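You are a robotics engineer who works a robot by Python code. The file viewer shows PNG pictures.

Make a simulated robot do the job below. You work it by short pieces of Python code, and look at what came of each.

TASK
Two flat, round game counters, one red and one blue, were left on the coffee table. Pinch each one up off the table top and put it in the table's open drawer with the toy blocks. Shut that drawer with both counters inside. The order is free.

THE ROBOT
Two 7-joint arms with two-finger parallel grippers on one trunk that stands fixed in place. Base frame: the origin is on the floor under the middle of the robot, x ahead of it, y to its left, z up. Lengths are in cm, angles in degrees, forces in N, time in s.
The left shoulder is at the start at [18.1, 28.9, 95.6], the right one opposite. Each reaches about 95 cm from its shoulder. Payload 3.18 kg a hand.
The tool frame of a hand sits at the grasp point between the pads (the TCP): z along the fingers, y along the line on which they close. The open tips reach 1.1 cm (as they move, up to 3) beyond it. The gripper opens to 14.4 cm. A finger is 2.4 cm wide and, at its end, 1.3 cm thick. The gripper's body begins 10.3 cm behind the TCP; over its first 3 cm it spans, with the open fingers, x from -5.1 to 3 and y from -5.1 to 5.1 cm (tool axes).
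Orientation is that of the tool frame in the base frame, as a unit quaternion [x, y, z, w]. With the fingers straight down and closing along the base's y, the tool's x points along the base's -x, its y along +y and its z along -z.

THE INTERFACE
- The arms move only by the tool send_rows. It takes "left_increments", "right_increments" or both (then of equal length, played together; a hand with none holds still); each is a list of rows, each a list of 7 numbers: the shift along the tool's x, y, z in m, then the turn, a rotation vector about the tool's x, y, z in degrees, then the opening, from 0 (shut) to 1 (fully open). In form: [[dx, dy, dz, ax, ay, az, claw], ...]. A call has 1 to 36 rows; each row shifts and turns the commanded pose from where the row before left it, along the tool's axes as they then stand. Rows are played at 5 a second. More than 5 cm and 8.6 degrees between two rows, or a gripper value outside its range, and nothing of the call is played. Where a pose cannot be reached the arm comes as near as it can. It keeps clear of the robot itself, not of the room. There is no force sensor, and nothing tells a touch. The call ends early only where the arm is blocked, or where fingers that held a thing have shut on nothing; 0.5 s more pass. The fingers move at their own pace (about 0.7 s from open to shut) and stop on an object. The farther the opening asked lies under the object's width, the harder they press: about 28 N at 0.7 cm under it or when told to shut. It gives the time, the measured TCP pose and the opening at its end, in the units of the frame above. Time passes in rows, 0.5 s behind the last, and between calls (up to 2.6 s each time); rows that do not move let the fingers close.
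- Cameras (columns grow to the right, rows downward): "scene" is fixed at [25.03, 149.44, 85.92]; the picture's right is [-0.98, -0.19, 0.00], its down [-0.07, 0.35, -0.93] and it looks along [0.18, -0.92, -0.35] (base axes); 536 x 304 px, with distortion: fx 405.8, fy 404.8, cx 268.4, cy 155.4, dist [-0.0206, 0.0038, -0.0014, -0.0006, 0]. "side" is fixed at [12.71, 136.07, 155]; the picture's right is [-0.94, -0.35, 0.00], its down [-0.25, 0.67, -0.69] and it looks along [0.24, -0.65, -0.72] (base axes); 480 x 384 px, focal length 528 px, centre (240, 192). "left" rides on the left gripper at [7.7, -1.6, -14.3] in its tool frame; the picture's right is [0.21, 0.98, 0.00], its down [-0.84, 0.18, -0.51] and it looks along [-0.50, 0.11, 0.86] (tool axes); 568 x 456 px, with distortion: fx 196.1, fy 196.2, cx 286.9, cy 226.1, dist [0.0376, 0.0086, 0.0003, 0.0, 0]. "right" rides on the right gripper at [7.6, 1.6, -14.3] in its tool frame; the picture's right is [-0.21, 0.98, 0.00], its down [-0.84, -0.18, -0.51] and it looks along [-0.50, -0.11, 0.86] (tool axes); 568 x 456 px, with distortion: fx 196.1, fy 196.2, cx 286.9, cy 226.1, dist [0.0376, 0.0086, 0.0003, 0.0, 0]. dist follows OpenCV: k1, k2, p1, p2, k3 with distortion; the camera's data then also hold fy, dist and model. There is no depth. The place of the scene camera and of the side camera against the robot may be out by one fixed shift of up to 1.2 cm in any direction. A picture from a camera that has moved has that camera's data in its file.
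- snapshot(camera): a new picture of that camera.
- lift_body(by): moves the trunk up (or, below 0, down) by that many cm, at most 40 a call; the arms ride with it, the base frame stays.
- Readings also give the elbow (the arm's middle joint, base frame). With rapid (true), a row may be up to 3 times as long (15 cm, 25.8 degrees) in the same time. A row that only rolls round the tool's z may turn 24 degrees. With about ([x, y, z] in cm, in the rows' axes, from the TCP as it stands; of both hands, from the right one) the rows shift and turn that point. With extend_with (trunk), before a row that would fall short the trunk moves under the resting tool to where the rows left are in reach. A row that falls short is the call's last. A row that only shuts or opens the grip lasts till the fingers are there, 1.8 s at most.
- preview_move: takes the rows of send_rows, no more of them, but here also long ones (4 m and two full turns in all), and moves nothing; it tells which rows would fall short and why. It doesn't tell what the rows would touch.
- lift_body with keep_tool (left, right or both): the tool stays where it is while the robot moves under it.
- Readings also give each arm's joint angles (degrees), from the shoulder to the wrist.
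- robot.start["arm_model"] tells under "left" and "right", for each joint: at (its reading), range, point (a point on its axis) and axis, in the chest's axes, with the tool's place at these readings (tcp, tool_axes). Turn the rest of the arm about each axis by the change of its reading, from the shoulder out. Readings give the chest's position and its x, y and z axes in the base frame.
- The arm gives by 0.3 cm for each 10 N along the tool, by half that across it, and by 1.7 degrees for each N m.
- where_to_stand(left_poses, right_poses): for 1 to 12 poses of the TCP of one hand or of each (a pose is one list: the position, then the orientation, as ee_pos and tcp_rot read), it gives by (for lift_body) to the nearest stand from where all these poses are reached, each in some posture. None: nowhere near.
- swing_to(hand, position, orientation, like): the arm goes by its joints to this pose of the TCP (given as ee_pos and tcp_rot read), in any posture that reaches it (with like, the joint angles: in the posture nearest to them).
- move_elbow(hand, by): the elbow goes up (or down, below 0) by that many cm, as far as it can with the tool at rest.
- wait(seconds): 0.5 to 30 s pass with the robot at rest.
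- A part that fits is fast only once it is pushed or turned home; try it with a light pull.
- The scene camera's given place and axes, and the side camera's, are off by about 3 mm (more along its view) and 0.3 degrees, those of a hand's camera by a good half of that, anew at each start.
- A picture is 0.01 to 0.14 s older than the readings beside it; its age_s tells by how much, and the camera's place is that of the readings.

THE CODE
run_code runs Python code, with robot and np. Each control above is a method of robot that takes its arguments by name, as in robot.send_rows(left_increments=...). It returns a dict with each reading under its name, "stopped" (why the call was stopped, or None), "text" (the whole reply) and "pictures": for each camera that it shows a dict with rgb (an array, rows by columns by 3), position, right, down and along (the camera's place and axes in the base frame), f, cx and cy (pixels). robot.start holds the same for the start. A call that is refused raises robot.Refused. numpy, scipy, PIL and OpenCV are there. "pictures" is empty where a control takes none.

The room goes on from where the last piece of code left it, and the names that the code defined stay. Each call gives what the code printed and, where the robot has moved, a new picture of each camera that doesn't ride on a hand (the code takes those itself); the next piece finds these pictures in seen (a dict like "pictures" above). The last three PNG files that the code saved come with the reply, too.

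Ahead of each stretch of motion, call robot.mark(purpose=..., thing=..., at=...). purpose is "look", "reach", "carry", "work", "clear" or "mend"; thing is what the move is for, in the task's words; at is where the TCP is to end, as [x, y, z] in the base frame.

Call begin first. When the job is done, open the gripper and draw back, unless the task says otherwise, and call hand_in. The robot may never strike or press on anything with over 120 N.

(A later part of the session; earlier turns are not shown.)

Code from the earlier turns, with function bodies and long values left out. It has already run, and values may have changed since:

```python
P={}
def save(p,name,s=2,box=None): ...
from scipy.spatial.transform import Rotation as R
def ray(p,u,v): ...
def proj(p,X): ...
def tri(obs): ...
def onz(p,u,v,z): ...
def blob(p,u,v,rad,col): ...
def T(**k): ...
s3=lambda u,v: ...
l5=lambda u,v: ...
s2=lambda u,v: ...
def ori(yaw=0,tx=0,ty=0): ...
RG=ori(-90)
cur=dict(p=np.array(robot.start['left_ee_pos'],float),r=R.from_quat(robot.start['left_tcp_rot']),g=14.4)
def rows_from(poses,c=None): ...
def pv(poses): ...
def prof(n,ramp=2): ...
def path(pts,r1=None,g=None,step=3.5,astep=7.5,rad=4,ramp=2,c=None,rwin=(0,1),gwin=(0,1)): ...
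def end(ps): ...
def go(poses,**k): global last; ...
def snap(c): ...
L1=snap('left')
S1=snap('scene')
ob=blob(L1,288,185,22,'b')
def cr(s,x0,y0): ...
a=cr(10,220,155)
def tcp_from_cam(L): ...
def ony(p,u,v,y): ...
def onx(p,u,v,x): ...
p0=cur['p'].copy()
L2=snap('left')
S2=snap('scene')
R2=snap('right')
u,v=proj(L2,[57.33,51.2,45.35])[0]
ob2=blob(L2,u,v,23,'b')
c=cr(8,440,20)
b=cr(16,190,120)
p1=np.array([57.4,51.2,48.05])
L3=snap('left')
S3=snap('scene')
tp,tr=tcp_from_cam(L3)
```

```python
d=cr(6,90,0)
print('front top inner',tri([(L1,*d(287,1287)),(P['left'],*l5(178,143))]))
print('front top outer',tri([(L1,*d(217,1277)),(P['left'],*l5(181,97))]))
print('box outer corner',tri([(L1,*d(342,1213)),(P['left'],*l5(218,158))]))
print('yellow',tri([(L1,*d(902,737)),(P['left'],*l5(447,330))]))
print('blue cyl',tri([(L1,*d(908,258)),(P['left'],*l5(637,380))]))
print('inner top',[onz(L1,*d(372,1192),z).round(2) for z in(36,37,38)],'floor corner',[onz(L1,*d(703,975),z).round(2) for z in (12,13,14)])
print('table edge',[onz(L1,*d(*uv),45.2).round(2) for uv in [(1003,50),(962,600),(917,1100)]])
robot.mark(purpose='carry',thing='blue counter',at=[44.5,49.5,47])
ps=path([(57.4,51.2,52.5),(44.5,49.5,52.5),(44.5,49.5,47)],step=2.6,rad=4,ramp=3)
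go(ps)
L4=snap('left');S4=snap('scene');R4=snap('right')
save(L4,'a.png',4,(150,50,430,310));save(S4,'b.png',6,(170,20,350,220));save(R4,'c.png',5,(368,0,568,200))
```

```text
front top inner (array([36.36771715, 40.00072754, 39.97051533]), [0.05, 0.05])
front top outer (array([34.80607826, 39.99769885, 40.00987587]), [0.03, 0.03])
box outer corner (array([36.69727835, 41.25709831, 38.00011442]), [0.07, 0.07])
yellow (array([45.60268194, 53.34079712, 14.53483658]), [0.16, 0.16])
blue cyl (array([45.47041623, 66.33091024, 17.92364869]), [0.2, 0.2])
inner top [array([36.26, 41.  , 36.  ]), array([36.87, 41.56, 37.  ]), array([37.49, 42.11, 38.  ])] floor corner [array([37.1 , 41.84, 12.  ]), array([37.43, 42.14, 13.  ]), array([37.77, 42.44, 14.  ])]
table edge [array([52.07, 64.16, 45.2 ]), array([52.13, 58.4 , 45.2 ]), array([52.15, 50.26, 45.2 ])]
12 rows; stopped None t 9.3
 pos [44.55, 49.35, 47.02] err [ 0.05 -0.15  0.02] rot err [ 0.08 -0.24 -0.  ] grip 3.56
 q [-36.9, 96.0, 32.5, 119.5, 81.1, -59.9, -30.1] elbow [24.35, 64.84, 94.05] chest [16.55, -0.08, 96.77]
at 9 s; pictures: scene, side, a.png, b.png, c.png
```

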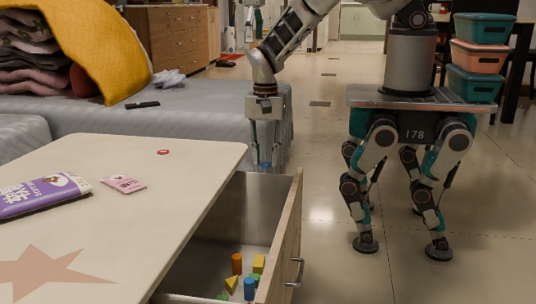

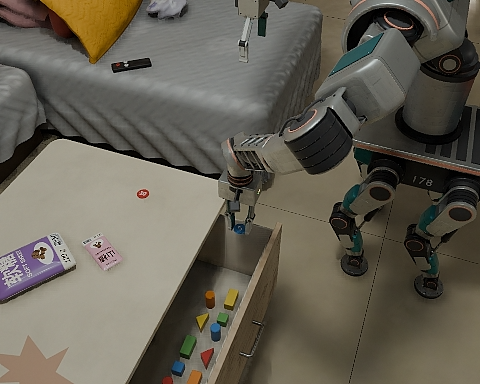

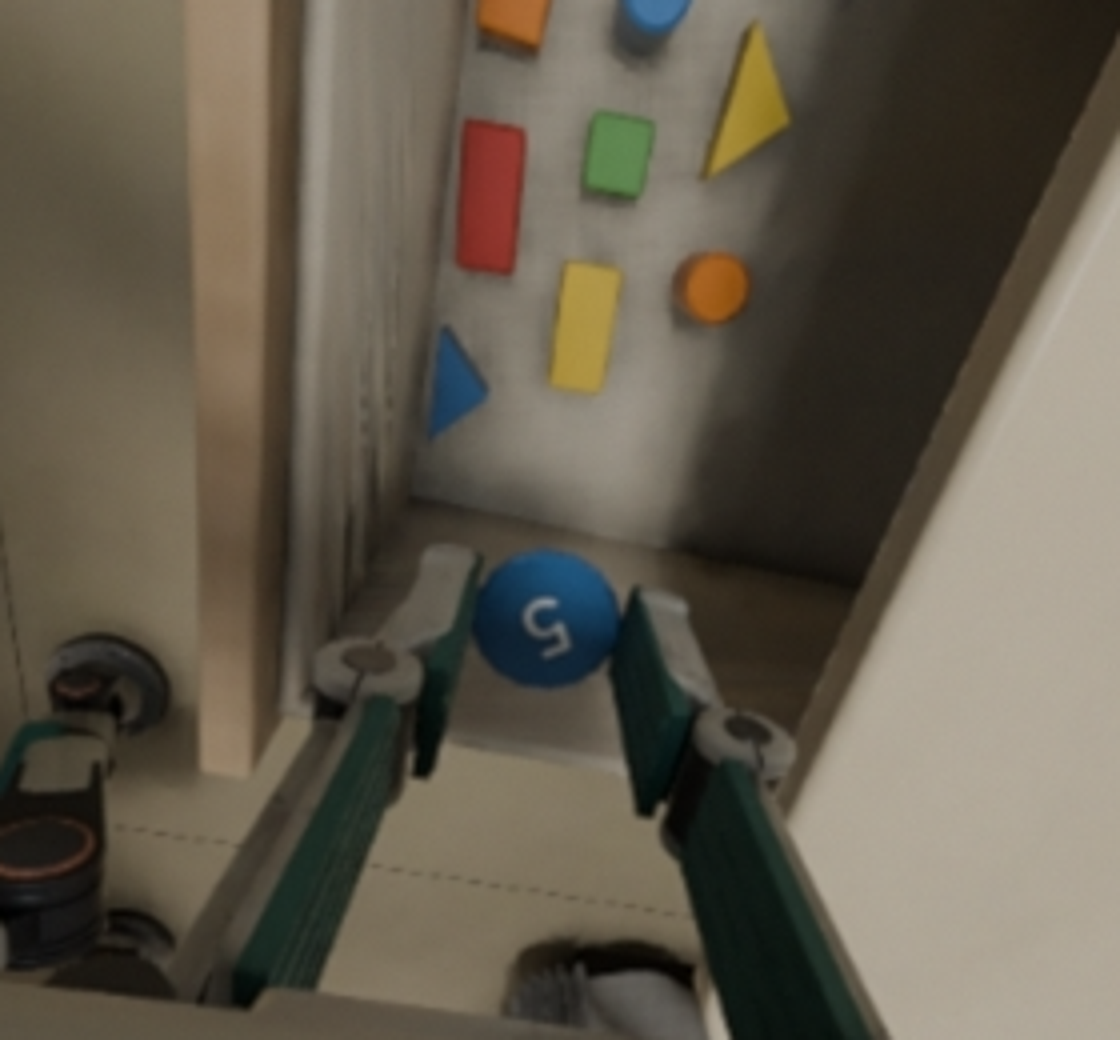

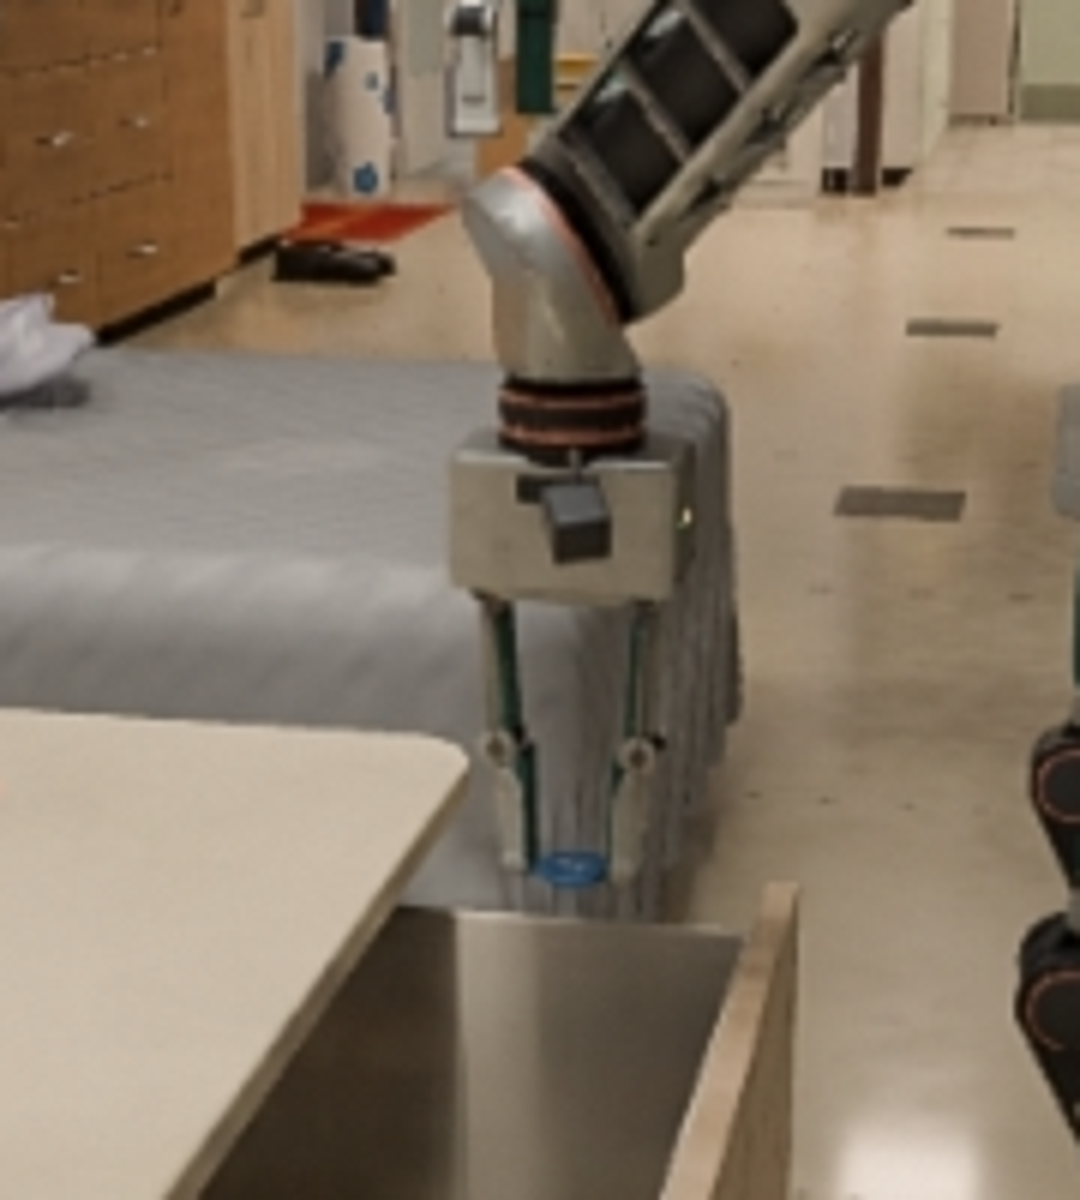

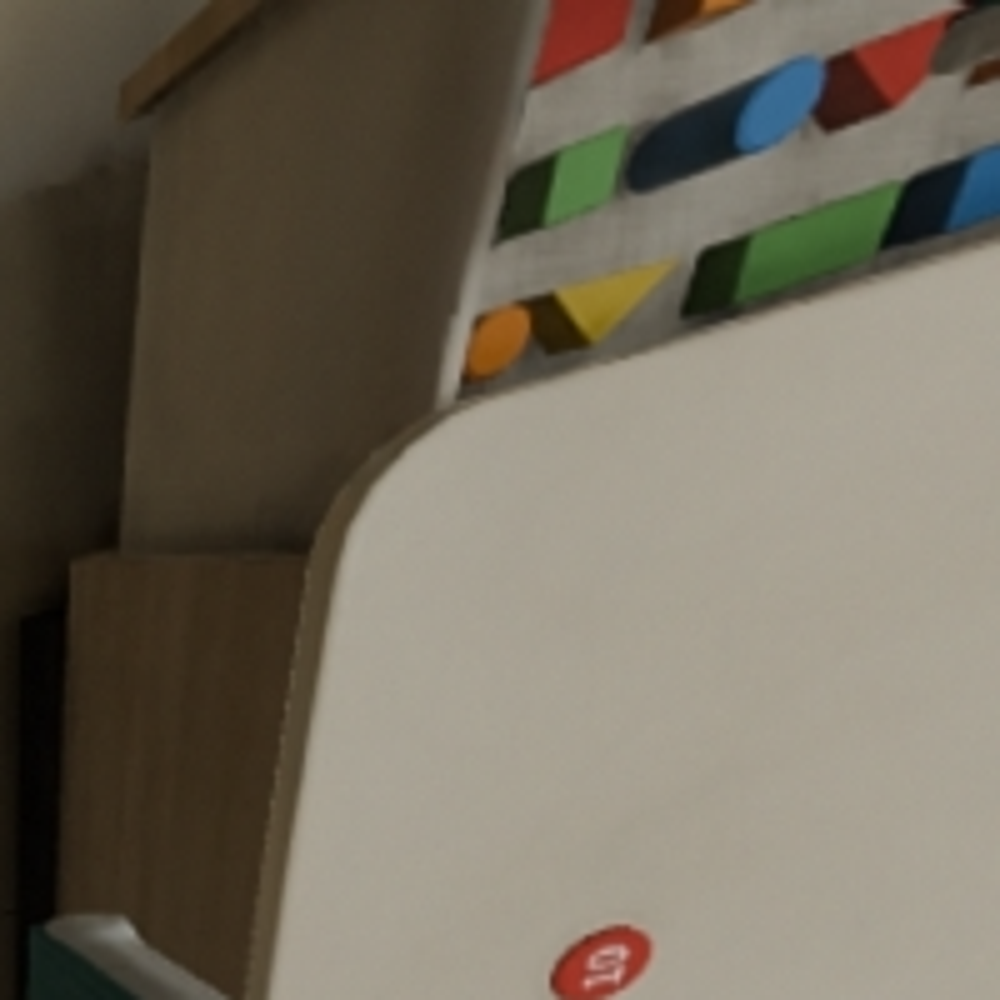

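```python
e=cr(4,150,50);L0=P['left']
print('floor corner',tri([(L1,*d(703,975)),(L4,*e(411,497))]))
print('yellow',tri([(L1,*d(902,737)),(L4,*e(586,328)),(L0,*l5(447,330))]),tri([(L1,*d(902,737)),(L4,*e(586,328))]))
print('green',tri([(L1,*d(914,494)),(L4,*e(619,152)),(L0,*l5(555,352)),(P['right'],*cr(6,360,0)(750,212))]))
print('orange',tri([(L4,*e(715,288)),(L0,*l5(476,436)),(P['right'],*cr(6,360,0)(647,410))]))
print('front',tri([(L1,*d(287,1287)),(L0,*l5(178,143)),(L4,*e(250,779))]))
print('boxcorner',tri([(L1,*d(342,1213)),(L0,*l5(218,158)),(L4,*e(280,712))]))
for z in (12,12.5,13): print([onz(L4,*e(*uv),z).round(2) for uv in [(411,497),(660,546),(850,585),(460,70)]])
print('tri',[onz(L4,*e(*uv),15.3).round(2) for uv in [(430,440),(486,392),(445,326)]],'yel',[onz(L4,*e(*uv),15.3).round(2) for uv in [(551,387),(601,393)]])
print('side top',[onz(L4,*e(*uv),38).round(2) for uv in [(450,738),(620,765)]])
print('table edge',[onz(L4,*e(*uv),45.2).round(2) for uv in [(790,820),(1115,160)]],[onx(L4,*e(*uv),52).round(2) for uv in [(800,730),(1115,45)]])
def boxpts(lo,hi,n=5): return np.array(np.meshgrid(*[np.linspace(l,h,n) for l,h in zip(lo,hi)])).reshape(3,-1).T
sph=np.random.RandomState(0).randn(300,3);sph/=np.linalg.norm(sph,axis=1)[:,None]
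parts={'body':boxpts((-5.1,-5.1,-17.5),(3,5.1,-10.3),7),'cam':boxpts((3,-3.5,-17),(10,1,-12.5)),'link':boxpts((-1.3,-4.6,-10.3),(1.3,4.6,-2.5)),'tip':boxpts((-1.2,-3.6,-2.5),(1.2,3.6,3),7),'wrist':sph*5.7+[0,0,-25.1]}
obs={'top':((51.8,34,43),(120,160,45.2)),'front':((34.8,40,10),(36.4,98,40)),'fwall':((36.4,41,11),(37.5,97,38)),'swall':((36.4,41.2,11),(80,42.2,38)),'rail':((53,38,40),(60,160,43)),'yel':((44,50.2,12),(47.3,56.5,15.4)),'tri':((37.5,47.5,12),(41,52,15.4)),'tri2':((37.5,46,12),(39.6,52,15.4)),'or':((49.7,55,12),(52.8,58.1,18.5))}
def clear(ps):
    out={}
    for p,r,g in ps:
        for k,X in parts.items():
            W=r.apply(X)+p
            for o,(lo,hi) in obs.items():
                dd=np.linalg.norm(np.maximum(0,np.maximum(np.array(lo)-W,W-np.array(hi))),axis=1).min()
                out[k,o]=min(out.get((k,o),99),round(float(dd),1))
    return {k:v for k,v in out.items() if v<3}
RB=ori(-90,-12,-11);print(RB.as_matrix().round(2))
tipB=np.array([50.2,46.3,15.5]);pB=tipB-RB.apply([0,0,3]);print(pB,pB+RB.apply([0,0,-25.1]))
ps=path([(46,49,31),pB],RB,step=3,rad=8,ramp=3);print(clear(ps));pv(ps)
```

```text
floor corner (array([37.82407333, 42.52842987, 14.15549564]), [0.04, 0.04])
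yellow (array([45.72580466, 53.44548094, 14.59948287]), [0.18, 0.31, 0.27]) (array([45.86143163, 53.70871525, 16.22220603]), [0.06, 0.06])
green (array([45.5624677 , 60.99917884, 15.74252895]), [0.08, 0.21, 0.45, 0.17])
orange (array([51.27099587, 56.66121838, 18.99381467]), [0.19, 0.33, 0.2])
front (array([36.43560172, 39.99617294, 39.94355797]), [0.1, 0.06, 0.13])
boxcorner (array([36.7381685 , 41.27045158, 37.83186498]), [0.15, 0.11, 0.18])
[array([37.59, 41.91, 12.  ]), array([53.81, 42.11, 12.  ]), array([66.94, 42.11, 12.  ]), array([37.54, 62.92, 12.  ])]
[array([37.65, 42.06, 12.5 ]), array([53.7 , 42.26, 12.5 ]), array([66.7 , 42.26, 12.5 ]), array([37.6 , 62.86, 12.5 ])]
[array([37.7 , 42.22, 13.  ]), array([53.59, 42.41, 13.  ]), array([66.45, 42.41, 13.  ]), array([37.65, 62.8 , 13.  ])]
tri [array([38.62, 46.35, 15.3 ]), array([41.28, 49.51, 15.3 ]), array([38.64, 52.23, 15.3 ])] yel [array([44.72, 50.5 , 15.3 ]), array([47.47, 50.78, 15.3 ])]
side top [array([42.8 , 41.69, 38.  ]), array([48.97, 41.81, 38.  ])]
table edge [array([51.89, 45.75, 45.2 ]), array([51.99, 59.98, 45.2 ])] [array([52.  , 47.5 , 43.48]), array([52.  , 61.69, 43.46])]
[[ 0.04  0.98  0.19]
 [ 0.98  0.   -0.21]
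 [-0.2   0.19 -0.96]]
[49.64008192 46.92373507 18.38052882] [44.95543396 52.14231851 42.48095331]
{('body', 'top'): 1.5, ('body', 'swall'): 1.9, ('body', 'rail'): 2.2, ('link', 'top'): 2.1, ('tip', 'swall'): 2.9, ('tip', 'yel'): 2.5, ('wrist', 'top'): 1.2, ('wrist', 'rail'): 2.3}
left hand would fall short: row 9, 10, 11, 12, 13 (row 9: joint 1 at its end (1 is at the shoulder); short by 2.8 cm and 2.0 degrees; another posture of the arm reaches the last pose; with extend_with the robot looks for a place from which the rows are in reach)
at 9 s; pictures: scene, side
```

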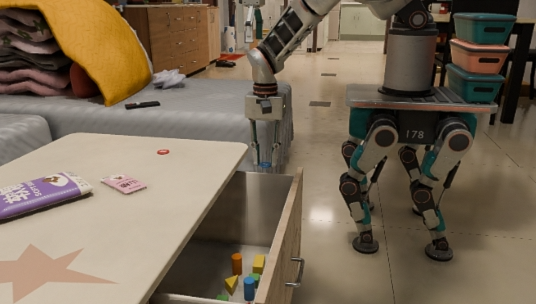

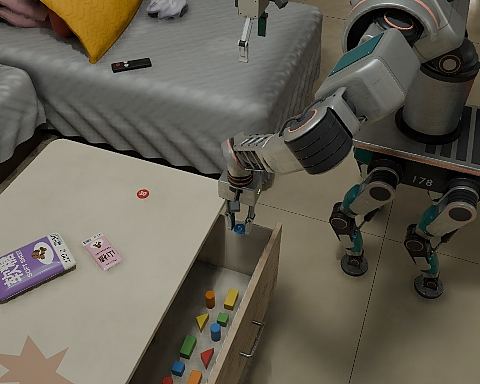

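```python
from scipy.optimize import least_squares
AM=robot.start['arm_model']['left']
CH=np.array(last['chest axes']).T;CP=np.array(last['chest position'])
def fk(q):
    Rm=np.eye(3);t=np.zeros(3);pts=[]
    for i in range(7):
        pt=np.array(AM['point'][i]);pts.append(CH@(Rm@pt+t)+CP)
        Ri=R.from_rotvec(np.array(AM['axis'][i])*np.radians(q[i]-AM['at'][i])).as_matrix()
        t=t+Rm@(pt-Ri@pt);Rm=Rm@Ri
    return CH@(Rm@np.array(AM['tcp'])+t)+CP,R.from_matrix(CH@Rm@np.array(AM['tool_axes']).T),pts
q=np.array(last['left_joint angles']);f=fk(q);print(f[0],f[2][3],(f[1]*RG.inv()).as_rotvec(degrees=True))
def ik(p,r,q0,ez):
    def res(q):
        a_,b_,c_=fk(q);return np.r_[a_-p,(b_*r.inv()).as_rotvec(degrees=True),.3*(c_[3][2]-ez)]
    s=least_squares(res,q0);return s.x
qq=q
for ez in (94,90,86,82,78,74,70):
    qq=ik(cur['p'],RG,qq,ez);print(ez,qq.round(0),fk(qq)[2][3].round(1))
q2=np.array([-10,40,30,50,80,-30,-30.])
for ez in (62,65,68,71,74):
    q2=ik(pB-[0,0,2],RB,q2,ez);print(ez,q2.round(0),fk(q2)[2][3].round(1))
pv(path([(44.5,48.5,17)],RG,step=3,ramp=3))
pv([(pB,RB,2.6)])
```

```text
[44.4141625  49.34812026 46.98031196] [24.00160384 64.80105115 94.11045875] [ 0.04169032 -0.16142725  0.07485247]
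94 [-38.  96.  34. 119.  82. -60. -31.] [23.9 64.8 94. ]
90 [-142.   96.  144.  119.   83.  -71.  -32.] [20.4 64.8 90. ]
86 [-162.  103.  169.  119.   84.  -81.  -34.] [17.4 64.1 86. ]
82 [-165.  112.  178.  119.   85.  -90.  -35.] [15.  62.6 82. ]
78 [-165.  120.  183.  119.   85. -100.  -36.] [13.1 60.5 78. ]
74 [-164.  128.  188.  119.   85. -110.  -36.] [11.8 57.7 74. ]
70 [-161.  137.  192.  119.   86. -120.  -37.] [11.1 54.  70. ]
62 [  39.   23.   -0.   53.   64.  -58. -104.] [20.5 43.2 62. ]
65 [ 43.  35. -28.  53.  78. -45. -98.] [22.1 48.5 65. ]
68 [ 52.  43. -57.  53.  93. -32. -96.] [25.4 51.7 68. ]
71 [  68.   46.  -93.   53.  119.  -17. -106.] [30.6 52.9 71. ]
74 [  91.   34. -155.   53.  258.  -20. -199.] [40.2 48.  73.7]
left hand would fall short: row 10, 11, 12, 13, 14 (row 10: joint 1 at its end (1 is at the shoulder); short by 1.5 cm and 0.0 degrees; another posture of the arm reaches the last pose; with extend_with the robot looks for a place from which the rows are in reach)
left hand would fall short: row 1 (row 1: joint 1 at its end (1 is at the shoulder); short by 10.3 cm and 5.0 degrees; another posture of the arm reaches the last pose; with extend_with the robot looks for a place from which the rows are in reach)
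at 9 s; pictures: scene, side
```

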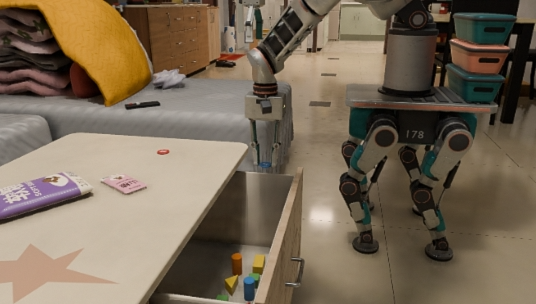

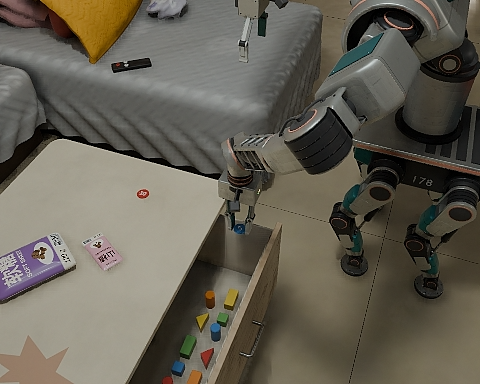

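```python
for tgt in ([44.5,49.5,47],[44.5,49.5,45]):
  for ez in (92,91,90,88,86):
    qt=ik(np.array(tgt),RG,np.array([38,84,-36,119,83,-71,-32.]),ez)
    tips=np.array([ (lambda f:f[0]+f[1].apply([0,0,3]))(fk(q+(qt-q)*t)) for t in np.linspace(0,1,21)])
    print(tgt,ez,qt.round(0),tips.min(0).round(1),tips.max(0).round(1))
```

```text
[44.5, 49.5, 47] 92 [ 89.  87. -91. 119.  82. -66. -32.] [43.  49.4 43.9] [44.5 52.8 44.9]
[44.5, 49.5, 47] 91 [ 56.  86. -56. 119.  83. -68. -32.] [43.3 49.4 44. ] [44.5 52.7 44.9]
[44.5, 49.5, 47] 90 [ 38.  84. -36. 119.  83. -71. -32.] [43.5 49.4 44. ] [44.5 52.6 44.9]
[44.5, 49.5, 47] 88 [ 23.  81. -18. 119.  83. -76. -33.] [43.4 49.4 44. ] [44.5 52.9 45. ]
[44.5, 49.5, 47] 86 [ 18.  77. -10. 119.  84. -81. -34.] [43.3 49.4 44. ] [44.5 53.3 45.1]
[44.5, 49.5, 45] 92 [ 111.   84. -116.  117.   80.  -61.  -31.] [42.3 49.3 41.8] [44.5 53.  44.3]
[44.5, 49.5, 45] 91 [ 88.  85. -91. 117.  80. -63. -32.] [42.6 49.4 42. ] [44.5 53.2 44.4]
[44.5, 49.5, 45] 90 [ 64.  84. -66. 117.  80. -66. -32.] [42.9 49.4 42. ] [44.5 53.2 44.4]
[44.5, 49.5, 45] 88 [ 37.  81. -36. 117.  81. -71. -33.] [43.1 49.4 42. ] [44.5 53.4 44.4]
[44.5, 49.5, 45] 86 [ 25.  77. -22. 117.  81. -76. -34.] [43.  49.4 42. ] [44.5 53.8 44.5]
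at 9 s; pictures: none, as the robot has not moved
```

```python
qt=ik(np.array([44.5,49.5,46]),RG,np.array([30,81,-26,118,82,-73,-33.]),87);print(qt.round(1))
robot.mark(purpose='carry',thing='blue counter',at=[44.5,49.5,46])
last=robot.swing_to(hand='left',position=[44.5,49.5,46],orientation=[float(x) for x in RG.as_quat()],like=[float(x) for x in qt]);print(last['text'])
cur['p']=np.array([44.5,49.5,46.])
RB=ori(-90,-12,-11.5)
tipB=np.array([50.0,46.3,15.5]);pB=tipB-RB.apply([0,0,3]);print(pB,pB+RB.apply([0,0,-25.1]))
ps=path([(45.5,49.2,31),pB],RB,step=3,rad=8,ramp=3);print(clear(ps));pv(ps)
L5=snap('left');save(L5,'a.png',4,(150,50,430,310))
```

```text
[ 24.3  79.  -20.3 118.   82.4 -75.9 -33.6]
clock: 12.8
left_ee_pos: [44.46, 49.48, 45.92]
left_tcp_rot: [0.706, 0.708, 0.0, -0.001]
left_grip_width: 3.56
left_joint angles: [25.0, 79.2, -21.3, 118.1, 81.9, -75.6, -33.0]
left_elbow: [19.01, 64.24, 87.03]
right_ee_pos: [56.9, 6.0, 74.25]
right_tcp_rot: [0.002, 1.0, 0.001, 0.0]
right_grip_width: 14.38
right_joint angles: [132.7, 2.9, -86.6, 94.3, -125.2, 114.2, -126.0]
right_elbow: [54.46, -27.64, 97.22]
trunk travel left (down, up): [-4.9, 32.0]
chest position: [16.54, -0.08, 96.77]
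chest axes: [[0.7617, 0.0, -0.648], [0.0, 1.0, 0.0], [0.648, 0.0, 0.7617]]
[49.4149662  46.92373507 18.375533  ] [44.52018341 52.14231851 42.43415906]
{('body', 'top'): 2.0, ('body', 'fwall'): 2.6, ('body', 'swall'): 1.9, ('body', 'rail'): 2.6, ('link', 'top'): 2.4, ('link', 'fwall'): 2.9, ('tip', 'swall'): 2.9, ('tip', 'yel'): 2.5, ('wrist', 'top'): 1.6, ('wrist', 'front'): 2.8, ('wrist', 'fwall'): 2.7, ('wrist', 'rail'): 2.8}
every row is in reach
at 13 s; pictures: scene, side, a.png
```

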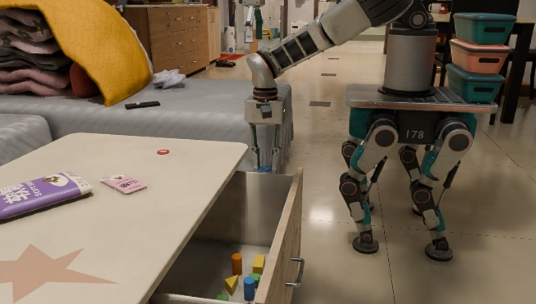

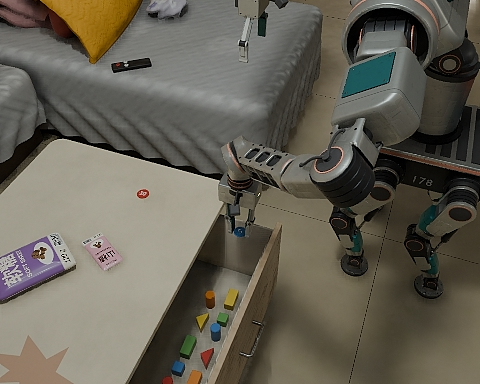

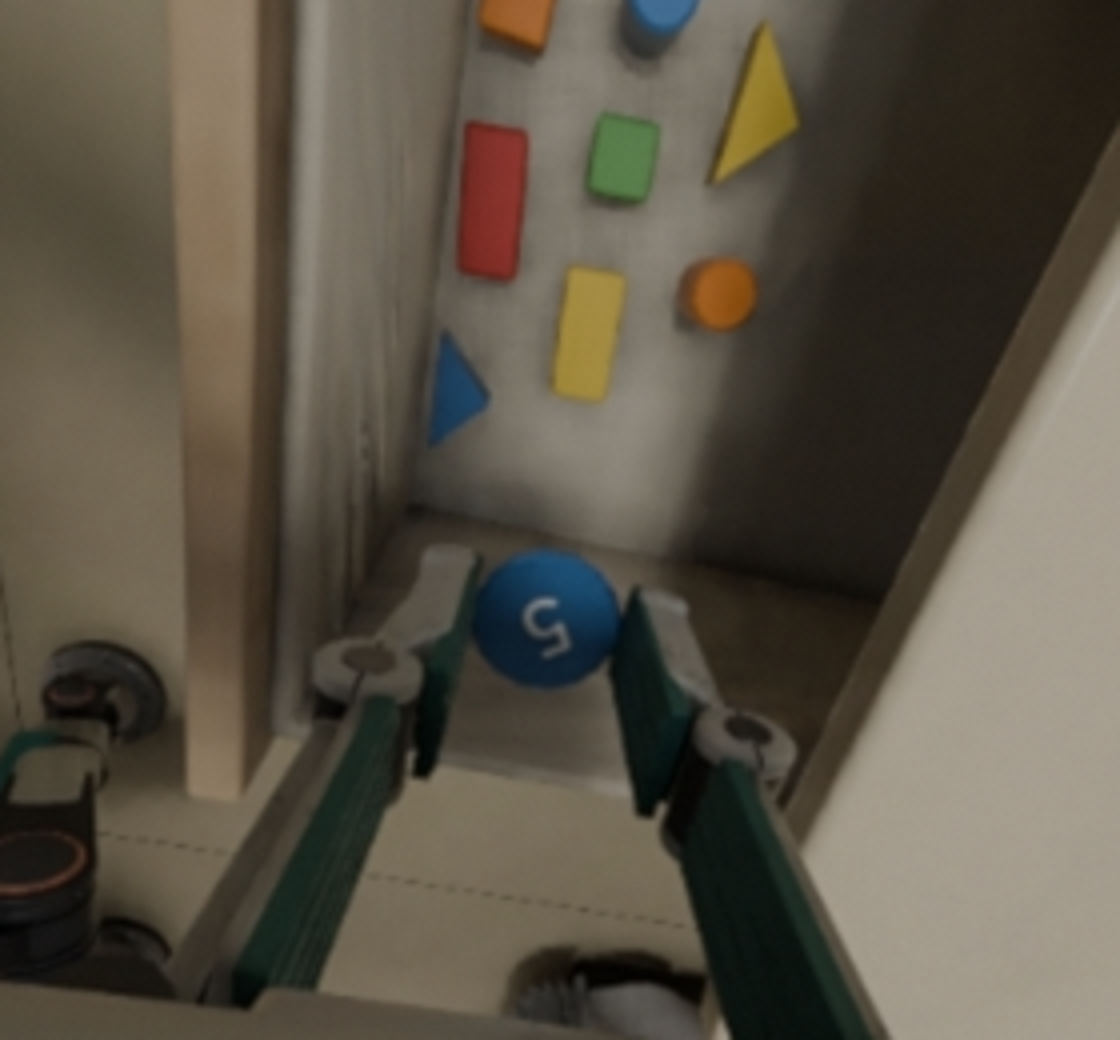

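```python
robot.mark(purpose='carry',thing='blue counter',at=[float(x) for x in pB])
go(ps)
L6=snap('left');S6=snap('scene');R6=snap('right');D6=snap('side')
save(L6,'a.png',3,(100,0,480,330));save(S6,'b.png',7,(190,100,350,290));save(D6,'c.png',7,(170,160,330,330))
```

```text
13 rows; stopped None t 15.9
 pos [49.57, 46.76, 18.2] err [ 0.16 -0.16 -0.18] rot err [-0.11 -0.06  0.31] grip 3.56
 q [40.3, 39.0, -30.1, 59.9, 77.1, -44.2, -91.8] elbow [20.9, 50.37, 66.53] chest [16.55, -0.08, 96.77]
at 16 s; pictures: scene, side, a.png, b.png, c.png
```

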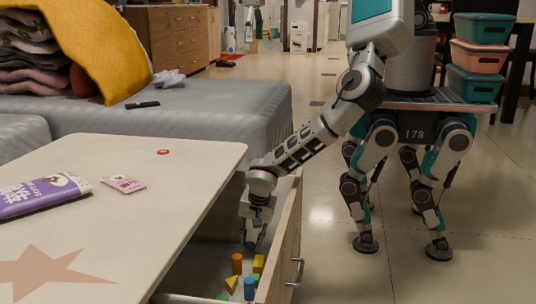

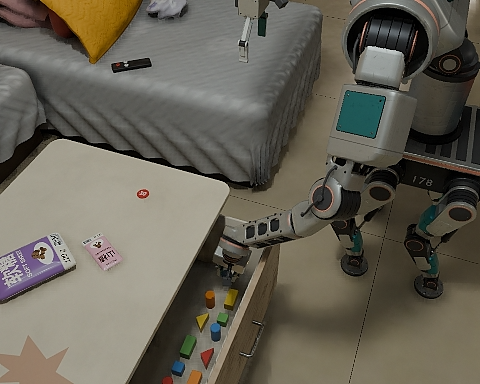

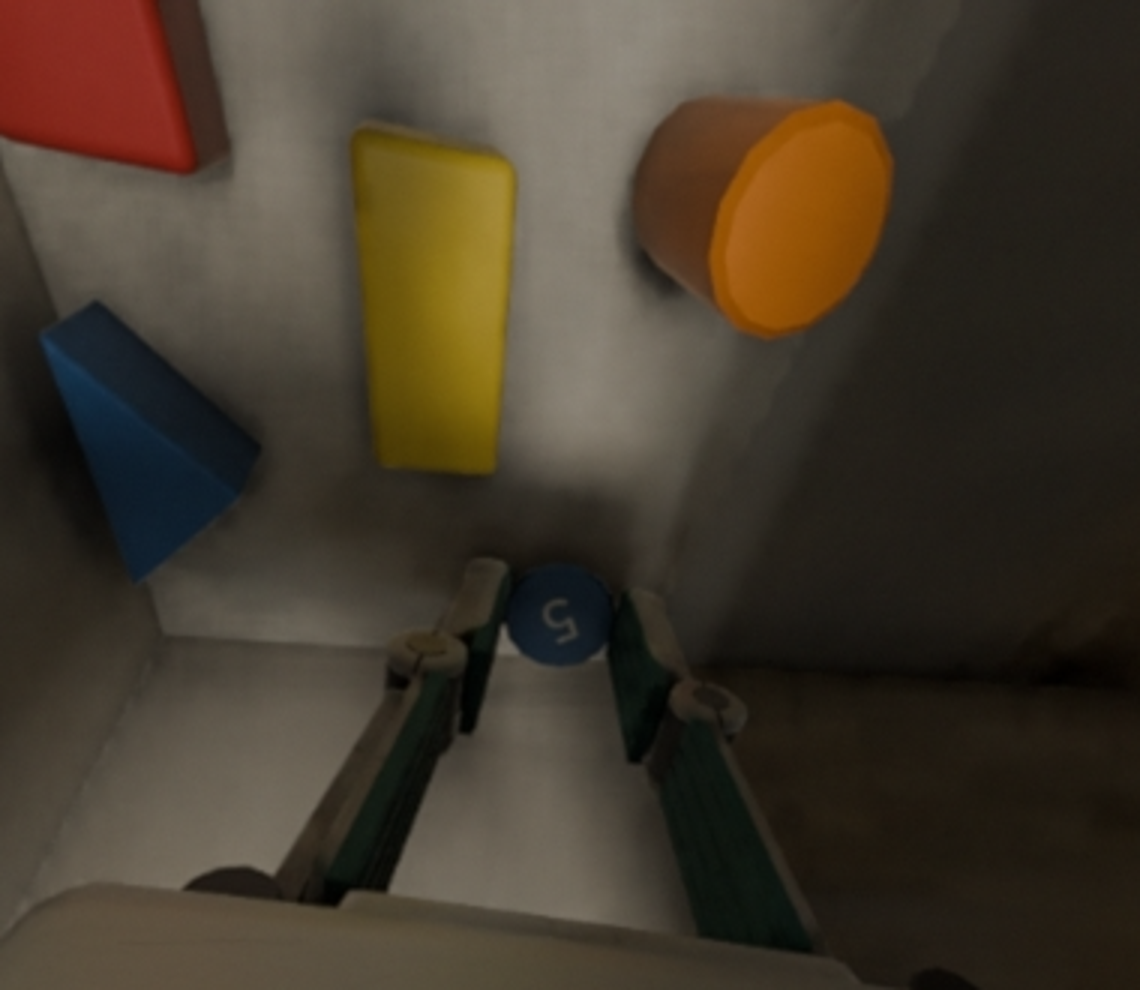

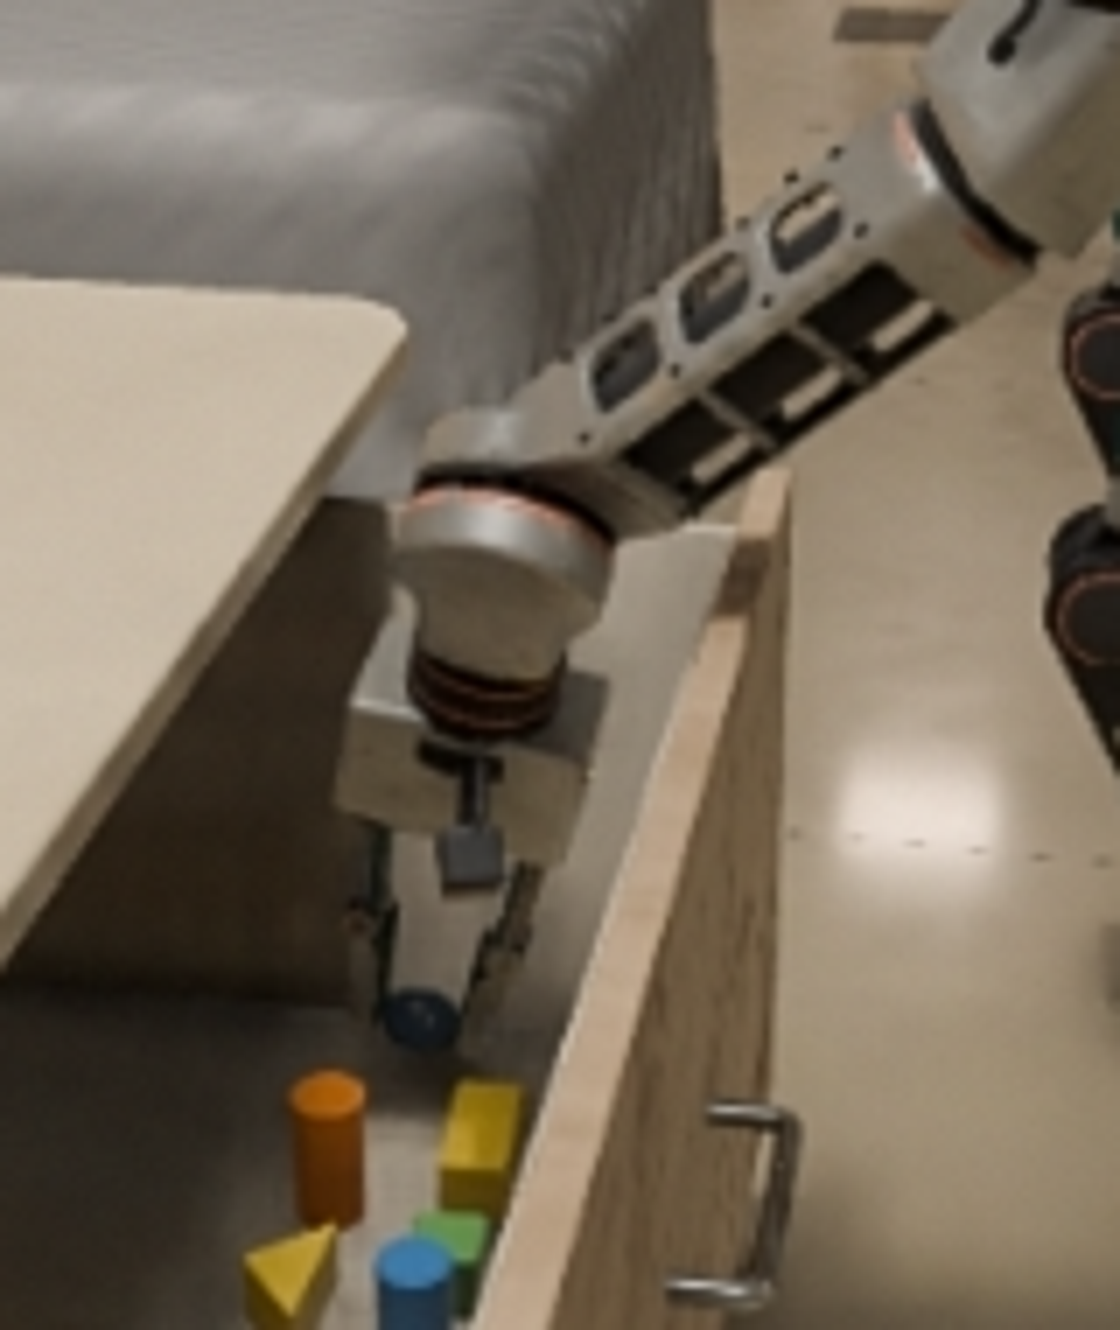

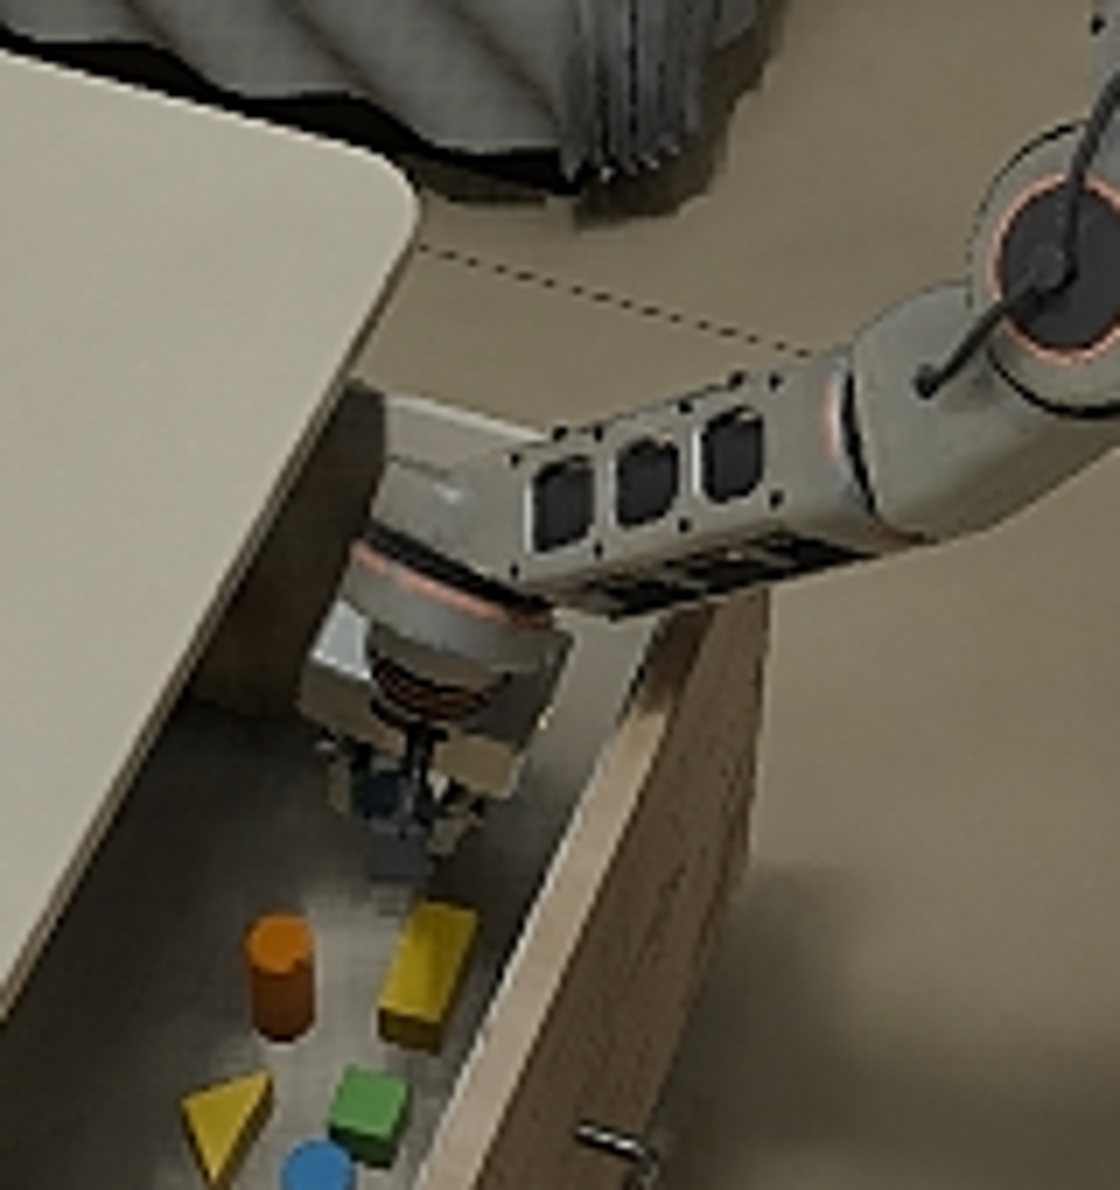

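```python
g_=cr(3,100,0);h=cr(7,190,100);k_=cr(7,170,160)
print('orange top',tri([(L6,*g_(802,220)),(L4,*e(715,288)),(L0,*l5(476,436)),(P['right'],*cr(6,360,0)(647,410))]))
print('red corner top',tri([(L6,*g_(193,172)),(L4,*e(512,274)),(L1,*d(792,660))]))
print('tri tip bottom',tri([(L6,*g_(261,449)),(L1,*d(796,822))]))
print('tri tip top',tri([(L6,*g_(237,497)),(L1,*d(778,833)),(L0,*l5(400,245))]))
print('floor corner',tri([(L6,*g_(163,635)),(L4,*e(411,497)),(L1,*d(703,975))]))
for y in (48,50,52,54):
    print(y,'forearm low',[ony(S6,*h(*uv),y).round(1) for uv in [(660,535),(695,515),(780,455)]])
print('front top in scene',[onz(S6,*h(*uv),40.6).round(1) for uv in [(752,472),(715,610)]])
print(tcp_from_cam(L6)[0])
```

```text
orange top (array([51.29987623, 56.76887453, 18.81151816]), [0.18, 0.08, 0.41, 0.2])
red corner top (array([41.67470488, 55.25971093, 15.90070465]), [0.03, 0.05, 0.05])
tri tip bottom (array([41.3404864 , 49.32198712, 13.15136752]), [0.09, 0.09])
tri tip top (array([41.1303749 , 49.03427655, 15.19973442]), [0.11, 0.06, 0.06])
floor corner (array([37.57149658, 42.18438848, 12.92715609]), [0.07, 0.12, 0.16])
48 forearm low [array([40.2, 48. , 40.9]), array([38.9, 48. , 41.9]), array([35.6, 48. , 44.7])]
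50 forearm low [array([39.9, 50. , 41.8]), array([38.6, 50. , 42.8]), array([35.4, 50. , 45.5])]
52 forearm low [array([39.6, 52. , 42.7]), array([38.3, 52. , 43.6]), array([35.2, 52. , 46.3])]
54 forearm low [array([39.3, 54. , 43.6]), array([38. , 54. , 44.5]), array([35. , 54. , 47.1])]
front top in scene [array([37.6, 40. , 40.6]), array([37.3, 53.8, 40.6])]
[49.65016308 46.6744977  18.27925956]
at 16 s; pictures: none, as the robot has not moved
```

```python
pB2=pB+[0.25,0,-1.3]
robot.mark(purpose='carry',thing='blue counter',at=[float(x) for x in pB2])
go([(pB+(pB2-pB)*t,RB,2.6) for t in (.4,.8,1)]+[(pB2,RB,3.7),(pB2,RB,4.6)])
L7=snap('left');S7=snap('scene')
save(L7,'a.png',3,(100,0,480,330));save(S7,'b.png',7,(190,100,350,290))
```

```text
5 rows; stopped None t 17.2
 pos [49.62, 46.94, 17.2] err [-0.04  0.02  0.12] rot err [-0.09  0.09  0.13] grip 4.55
 q [42.0, 36.9, -30.1, 55.2, 78.7, -43.4, -96.1] elbow [21.95, 49.5, 65.57] chest [16.55, -0.08, 96.77]
at 17 s; pictures: scene, side, a.png, b.png
```

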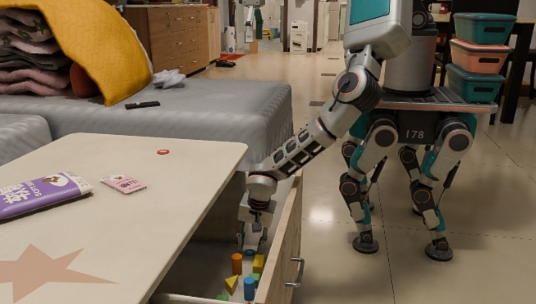

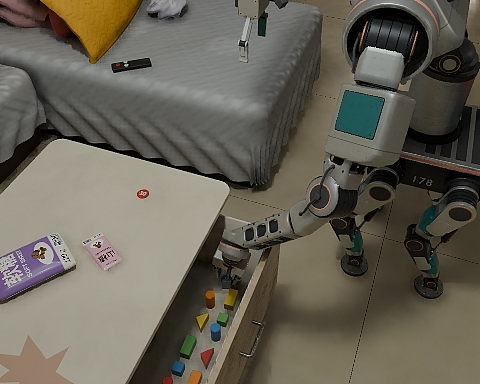

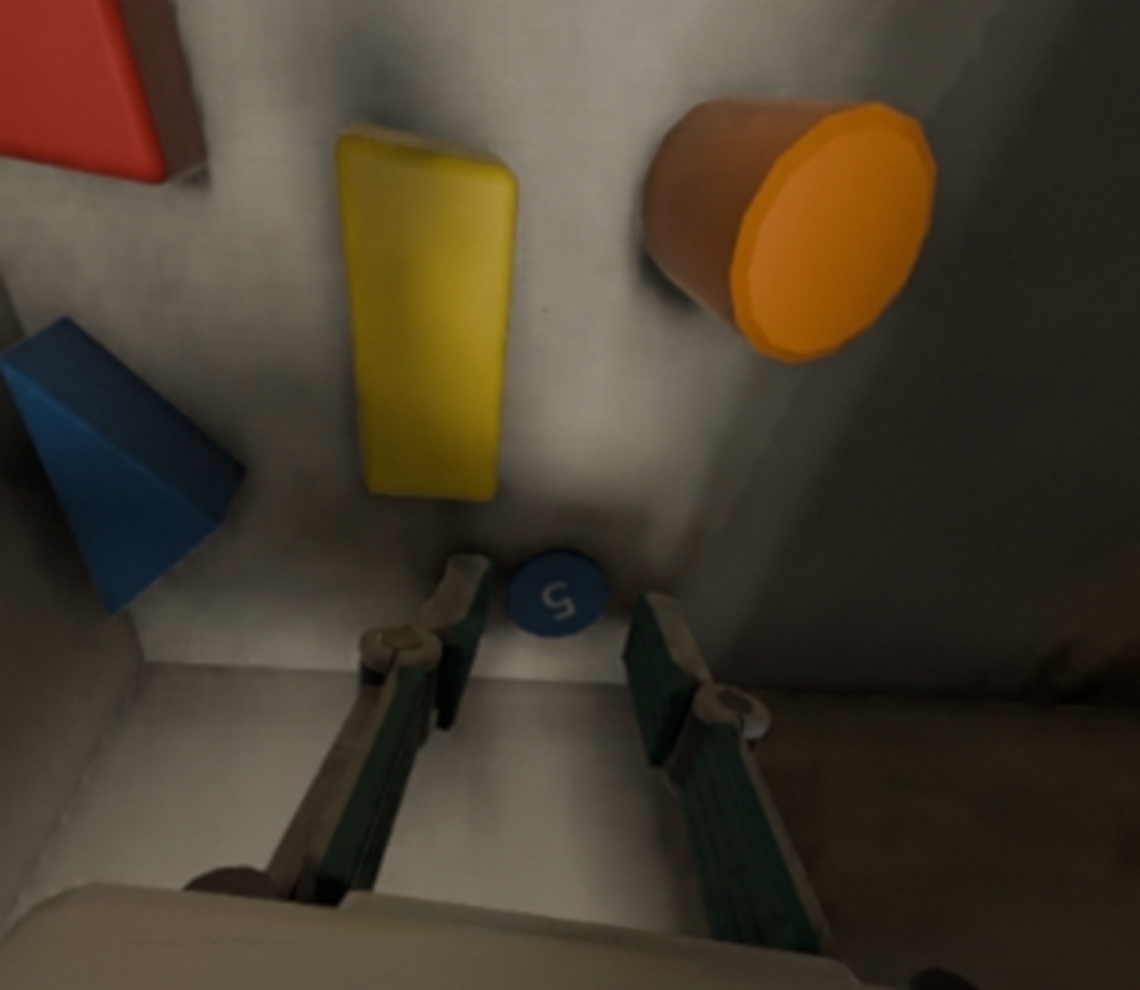

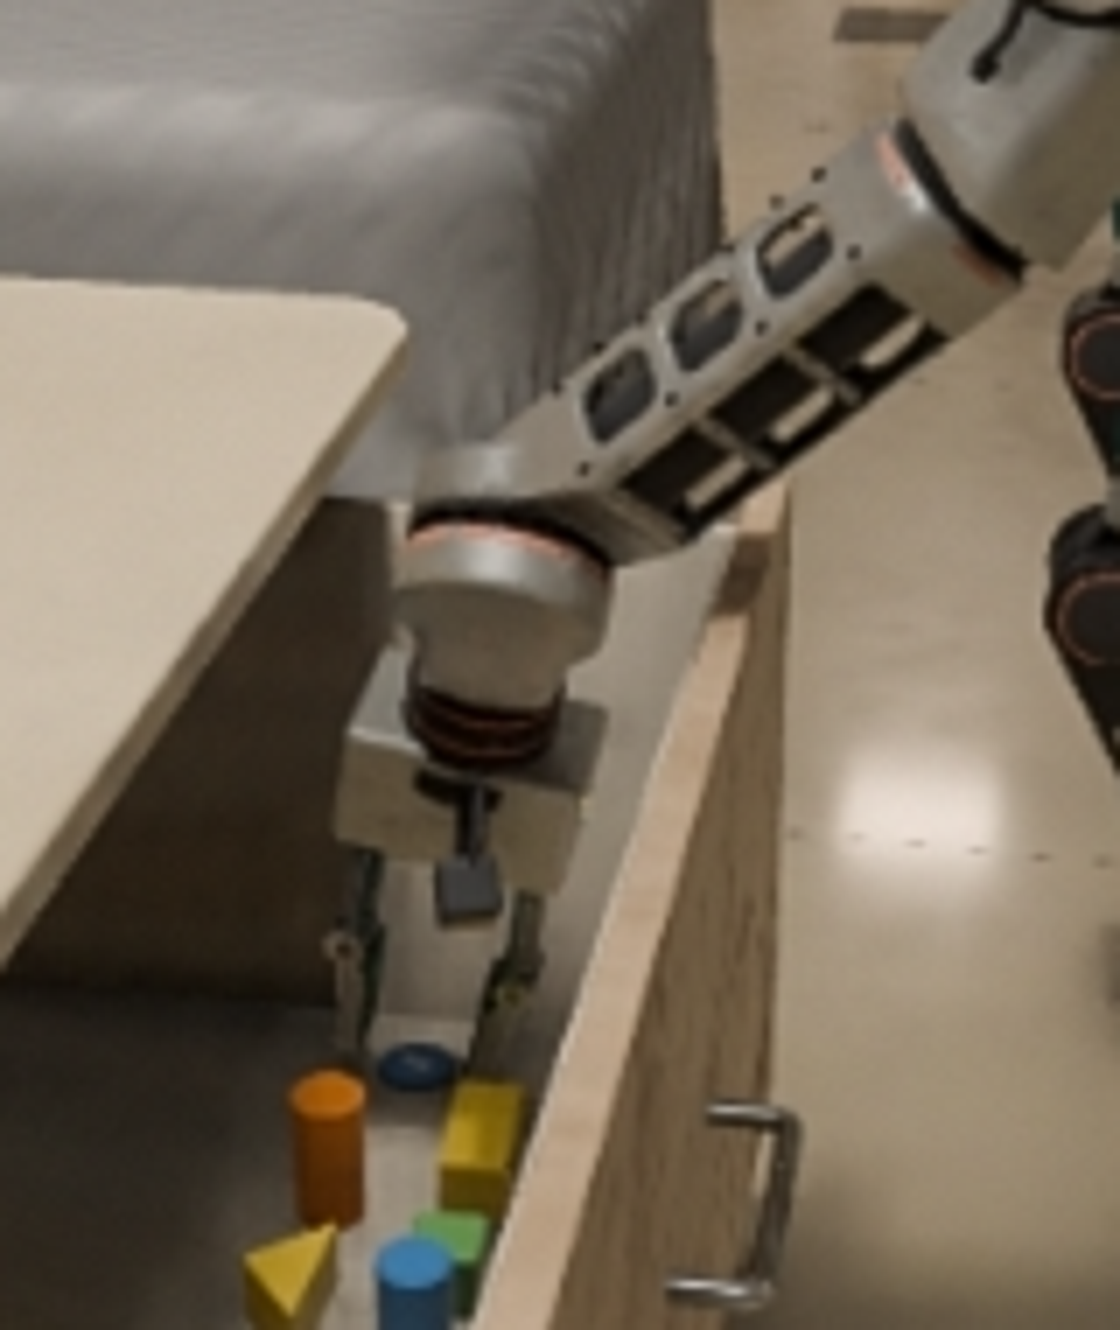

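```python
print('blue at',onz(L7,*g_(557,592),13.1))
ps=path([(45.5,49.2,31),(44.5,49.5,45),(45.5,49.3,54),(69,48.3,54.5),(74.9,47.95,51)],RG,5.0,step=3.8,rad=6,ramp=3,rwin=(0,.45),gwin=(.5,.8))
cl=clear(ps);print(cl)
t=robot.preview_move(left_increments=rows_from(ps))['text'];print(t)
if 'every row' in t and min(cl.values())>=1.3:
    robot.mark(purpose='reach',thing='red counter',at=[74.9,47.95,51])
    go(ps)
    L8=snap('left');S8=snap('scene');R8=snap('right')
    u,v=proj(L8,[74.85,47.95,45.4])[0];o8=blob(L8,u,v,23,'r');print(u,v,o8,onz(L8,*o8[0],45.45),tcp_from_cam(L8)[0])
    save(L8,'a.png',6,(190,120,390,280))
```

```text
blue at [50.12518569 46.29667877 13.1       ]
{('body', 'top'): 2.0, ('body', 'fwall'): 2.6, ('body', 'swall'): 1.9, ('body', 'rail'): 2.6, ('link', 'top'): 2.5, ('tip', 'top'): 2.8, ('tip', 'yel'): 2.2, ('wrist', 'top'): 1.5, ('wrist', 'front'): 2.8, ('wrist', 'fwall'): 2.6, ('wrist', 'rail'): 2.6}
every row is in reach
21 rows; stopped None t 22.1
 pos [74.81, 47.86, 50.97] err [-0.09 -0.09 -0.03] rot err [-0.16  0.16 -0.08] grip 4.84
 q [85.1, 37.1, -32.9, 63.1, 86.2, -114.9, -45.5] elbow [40.81, 49.51, 76.04] chest [16.44, 0.02, 96.85]
287.61721168808964 194.11771899336853 ((286.8833637237549, 192.50078773498535), (30.112863540649414, 32.00674057006836, 95.88069152832031)) [74.72879715 48.13135079 45.45      ] [74.84437448 47.73032032 51.1009134 ]
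at 22 s; pictures: scene, side, a.png
```

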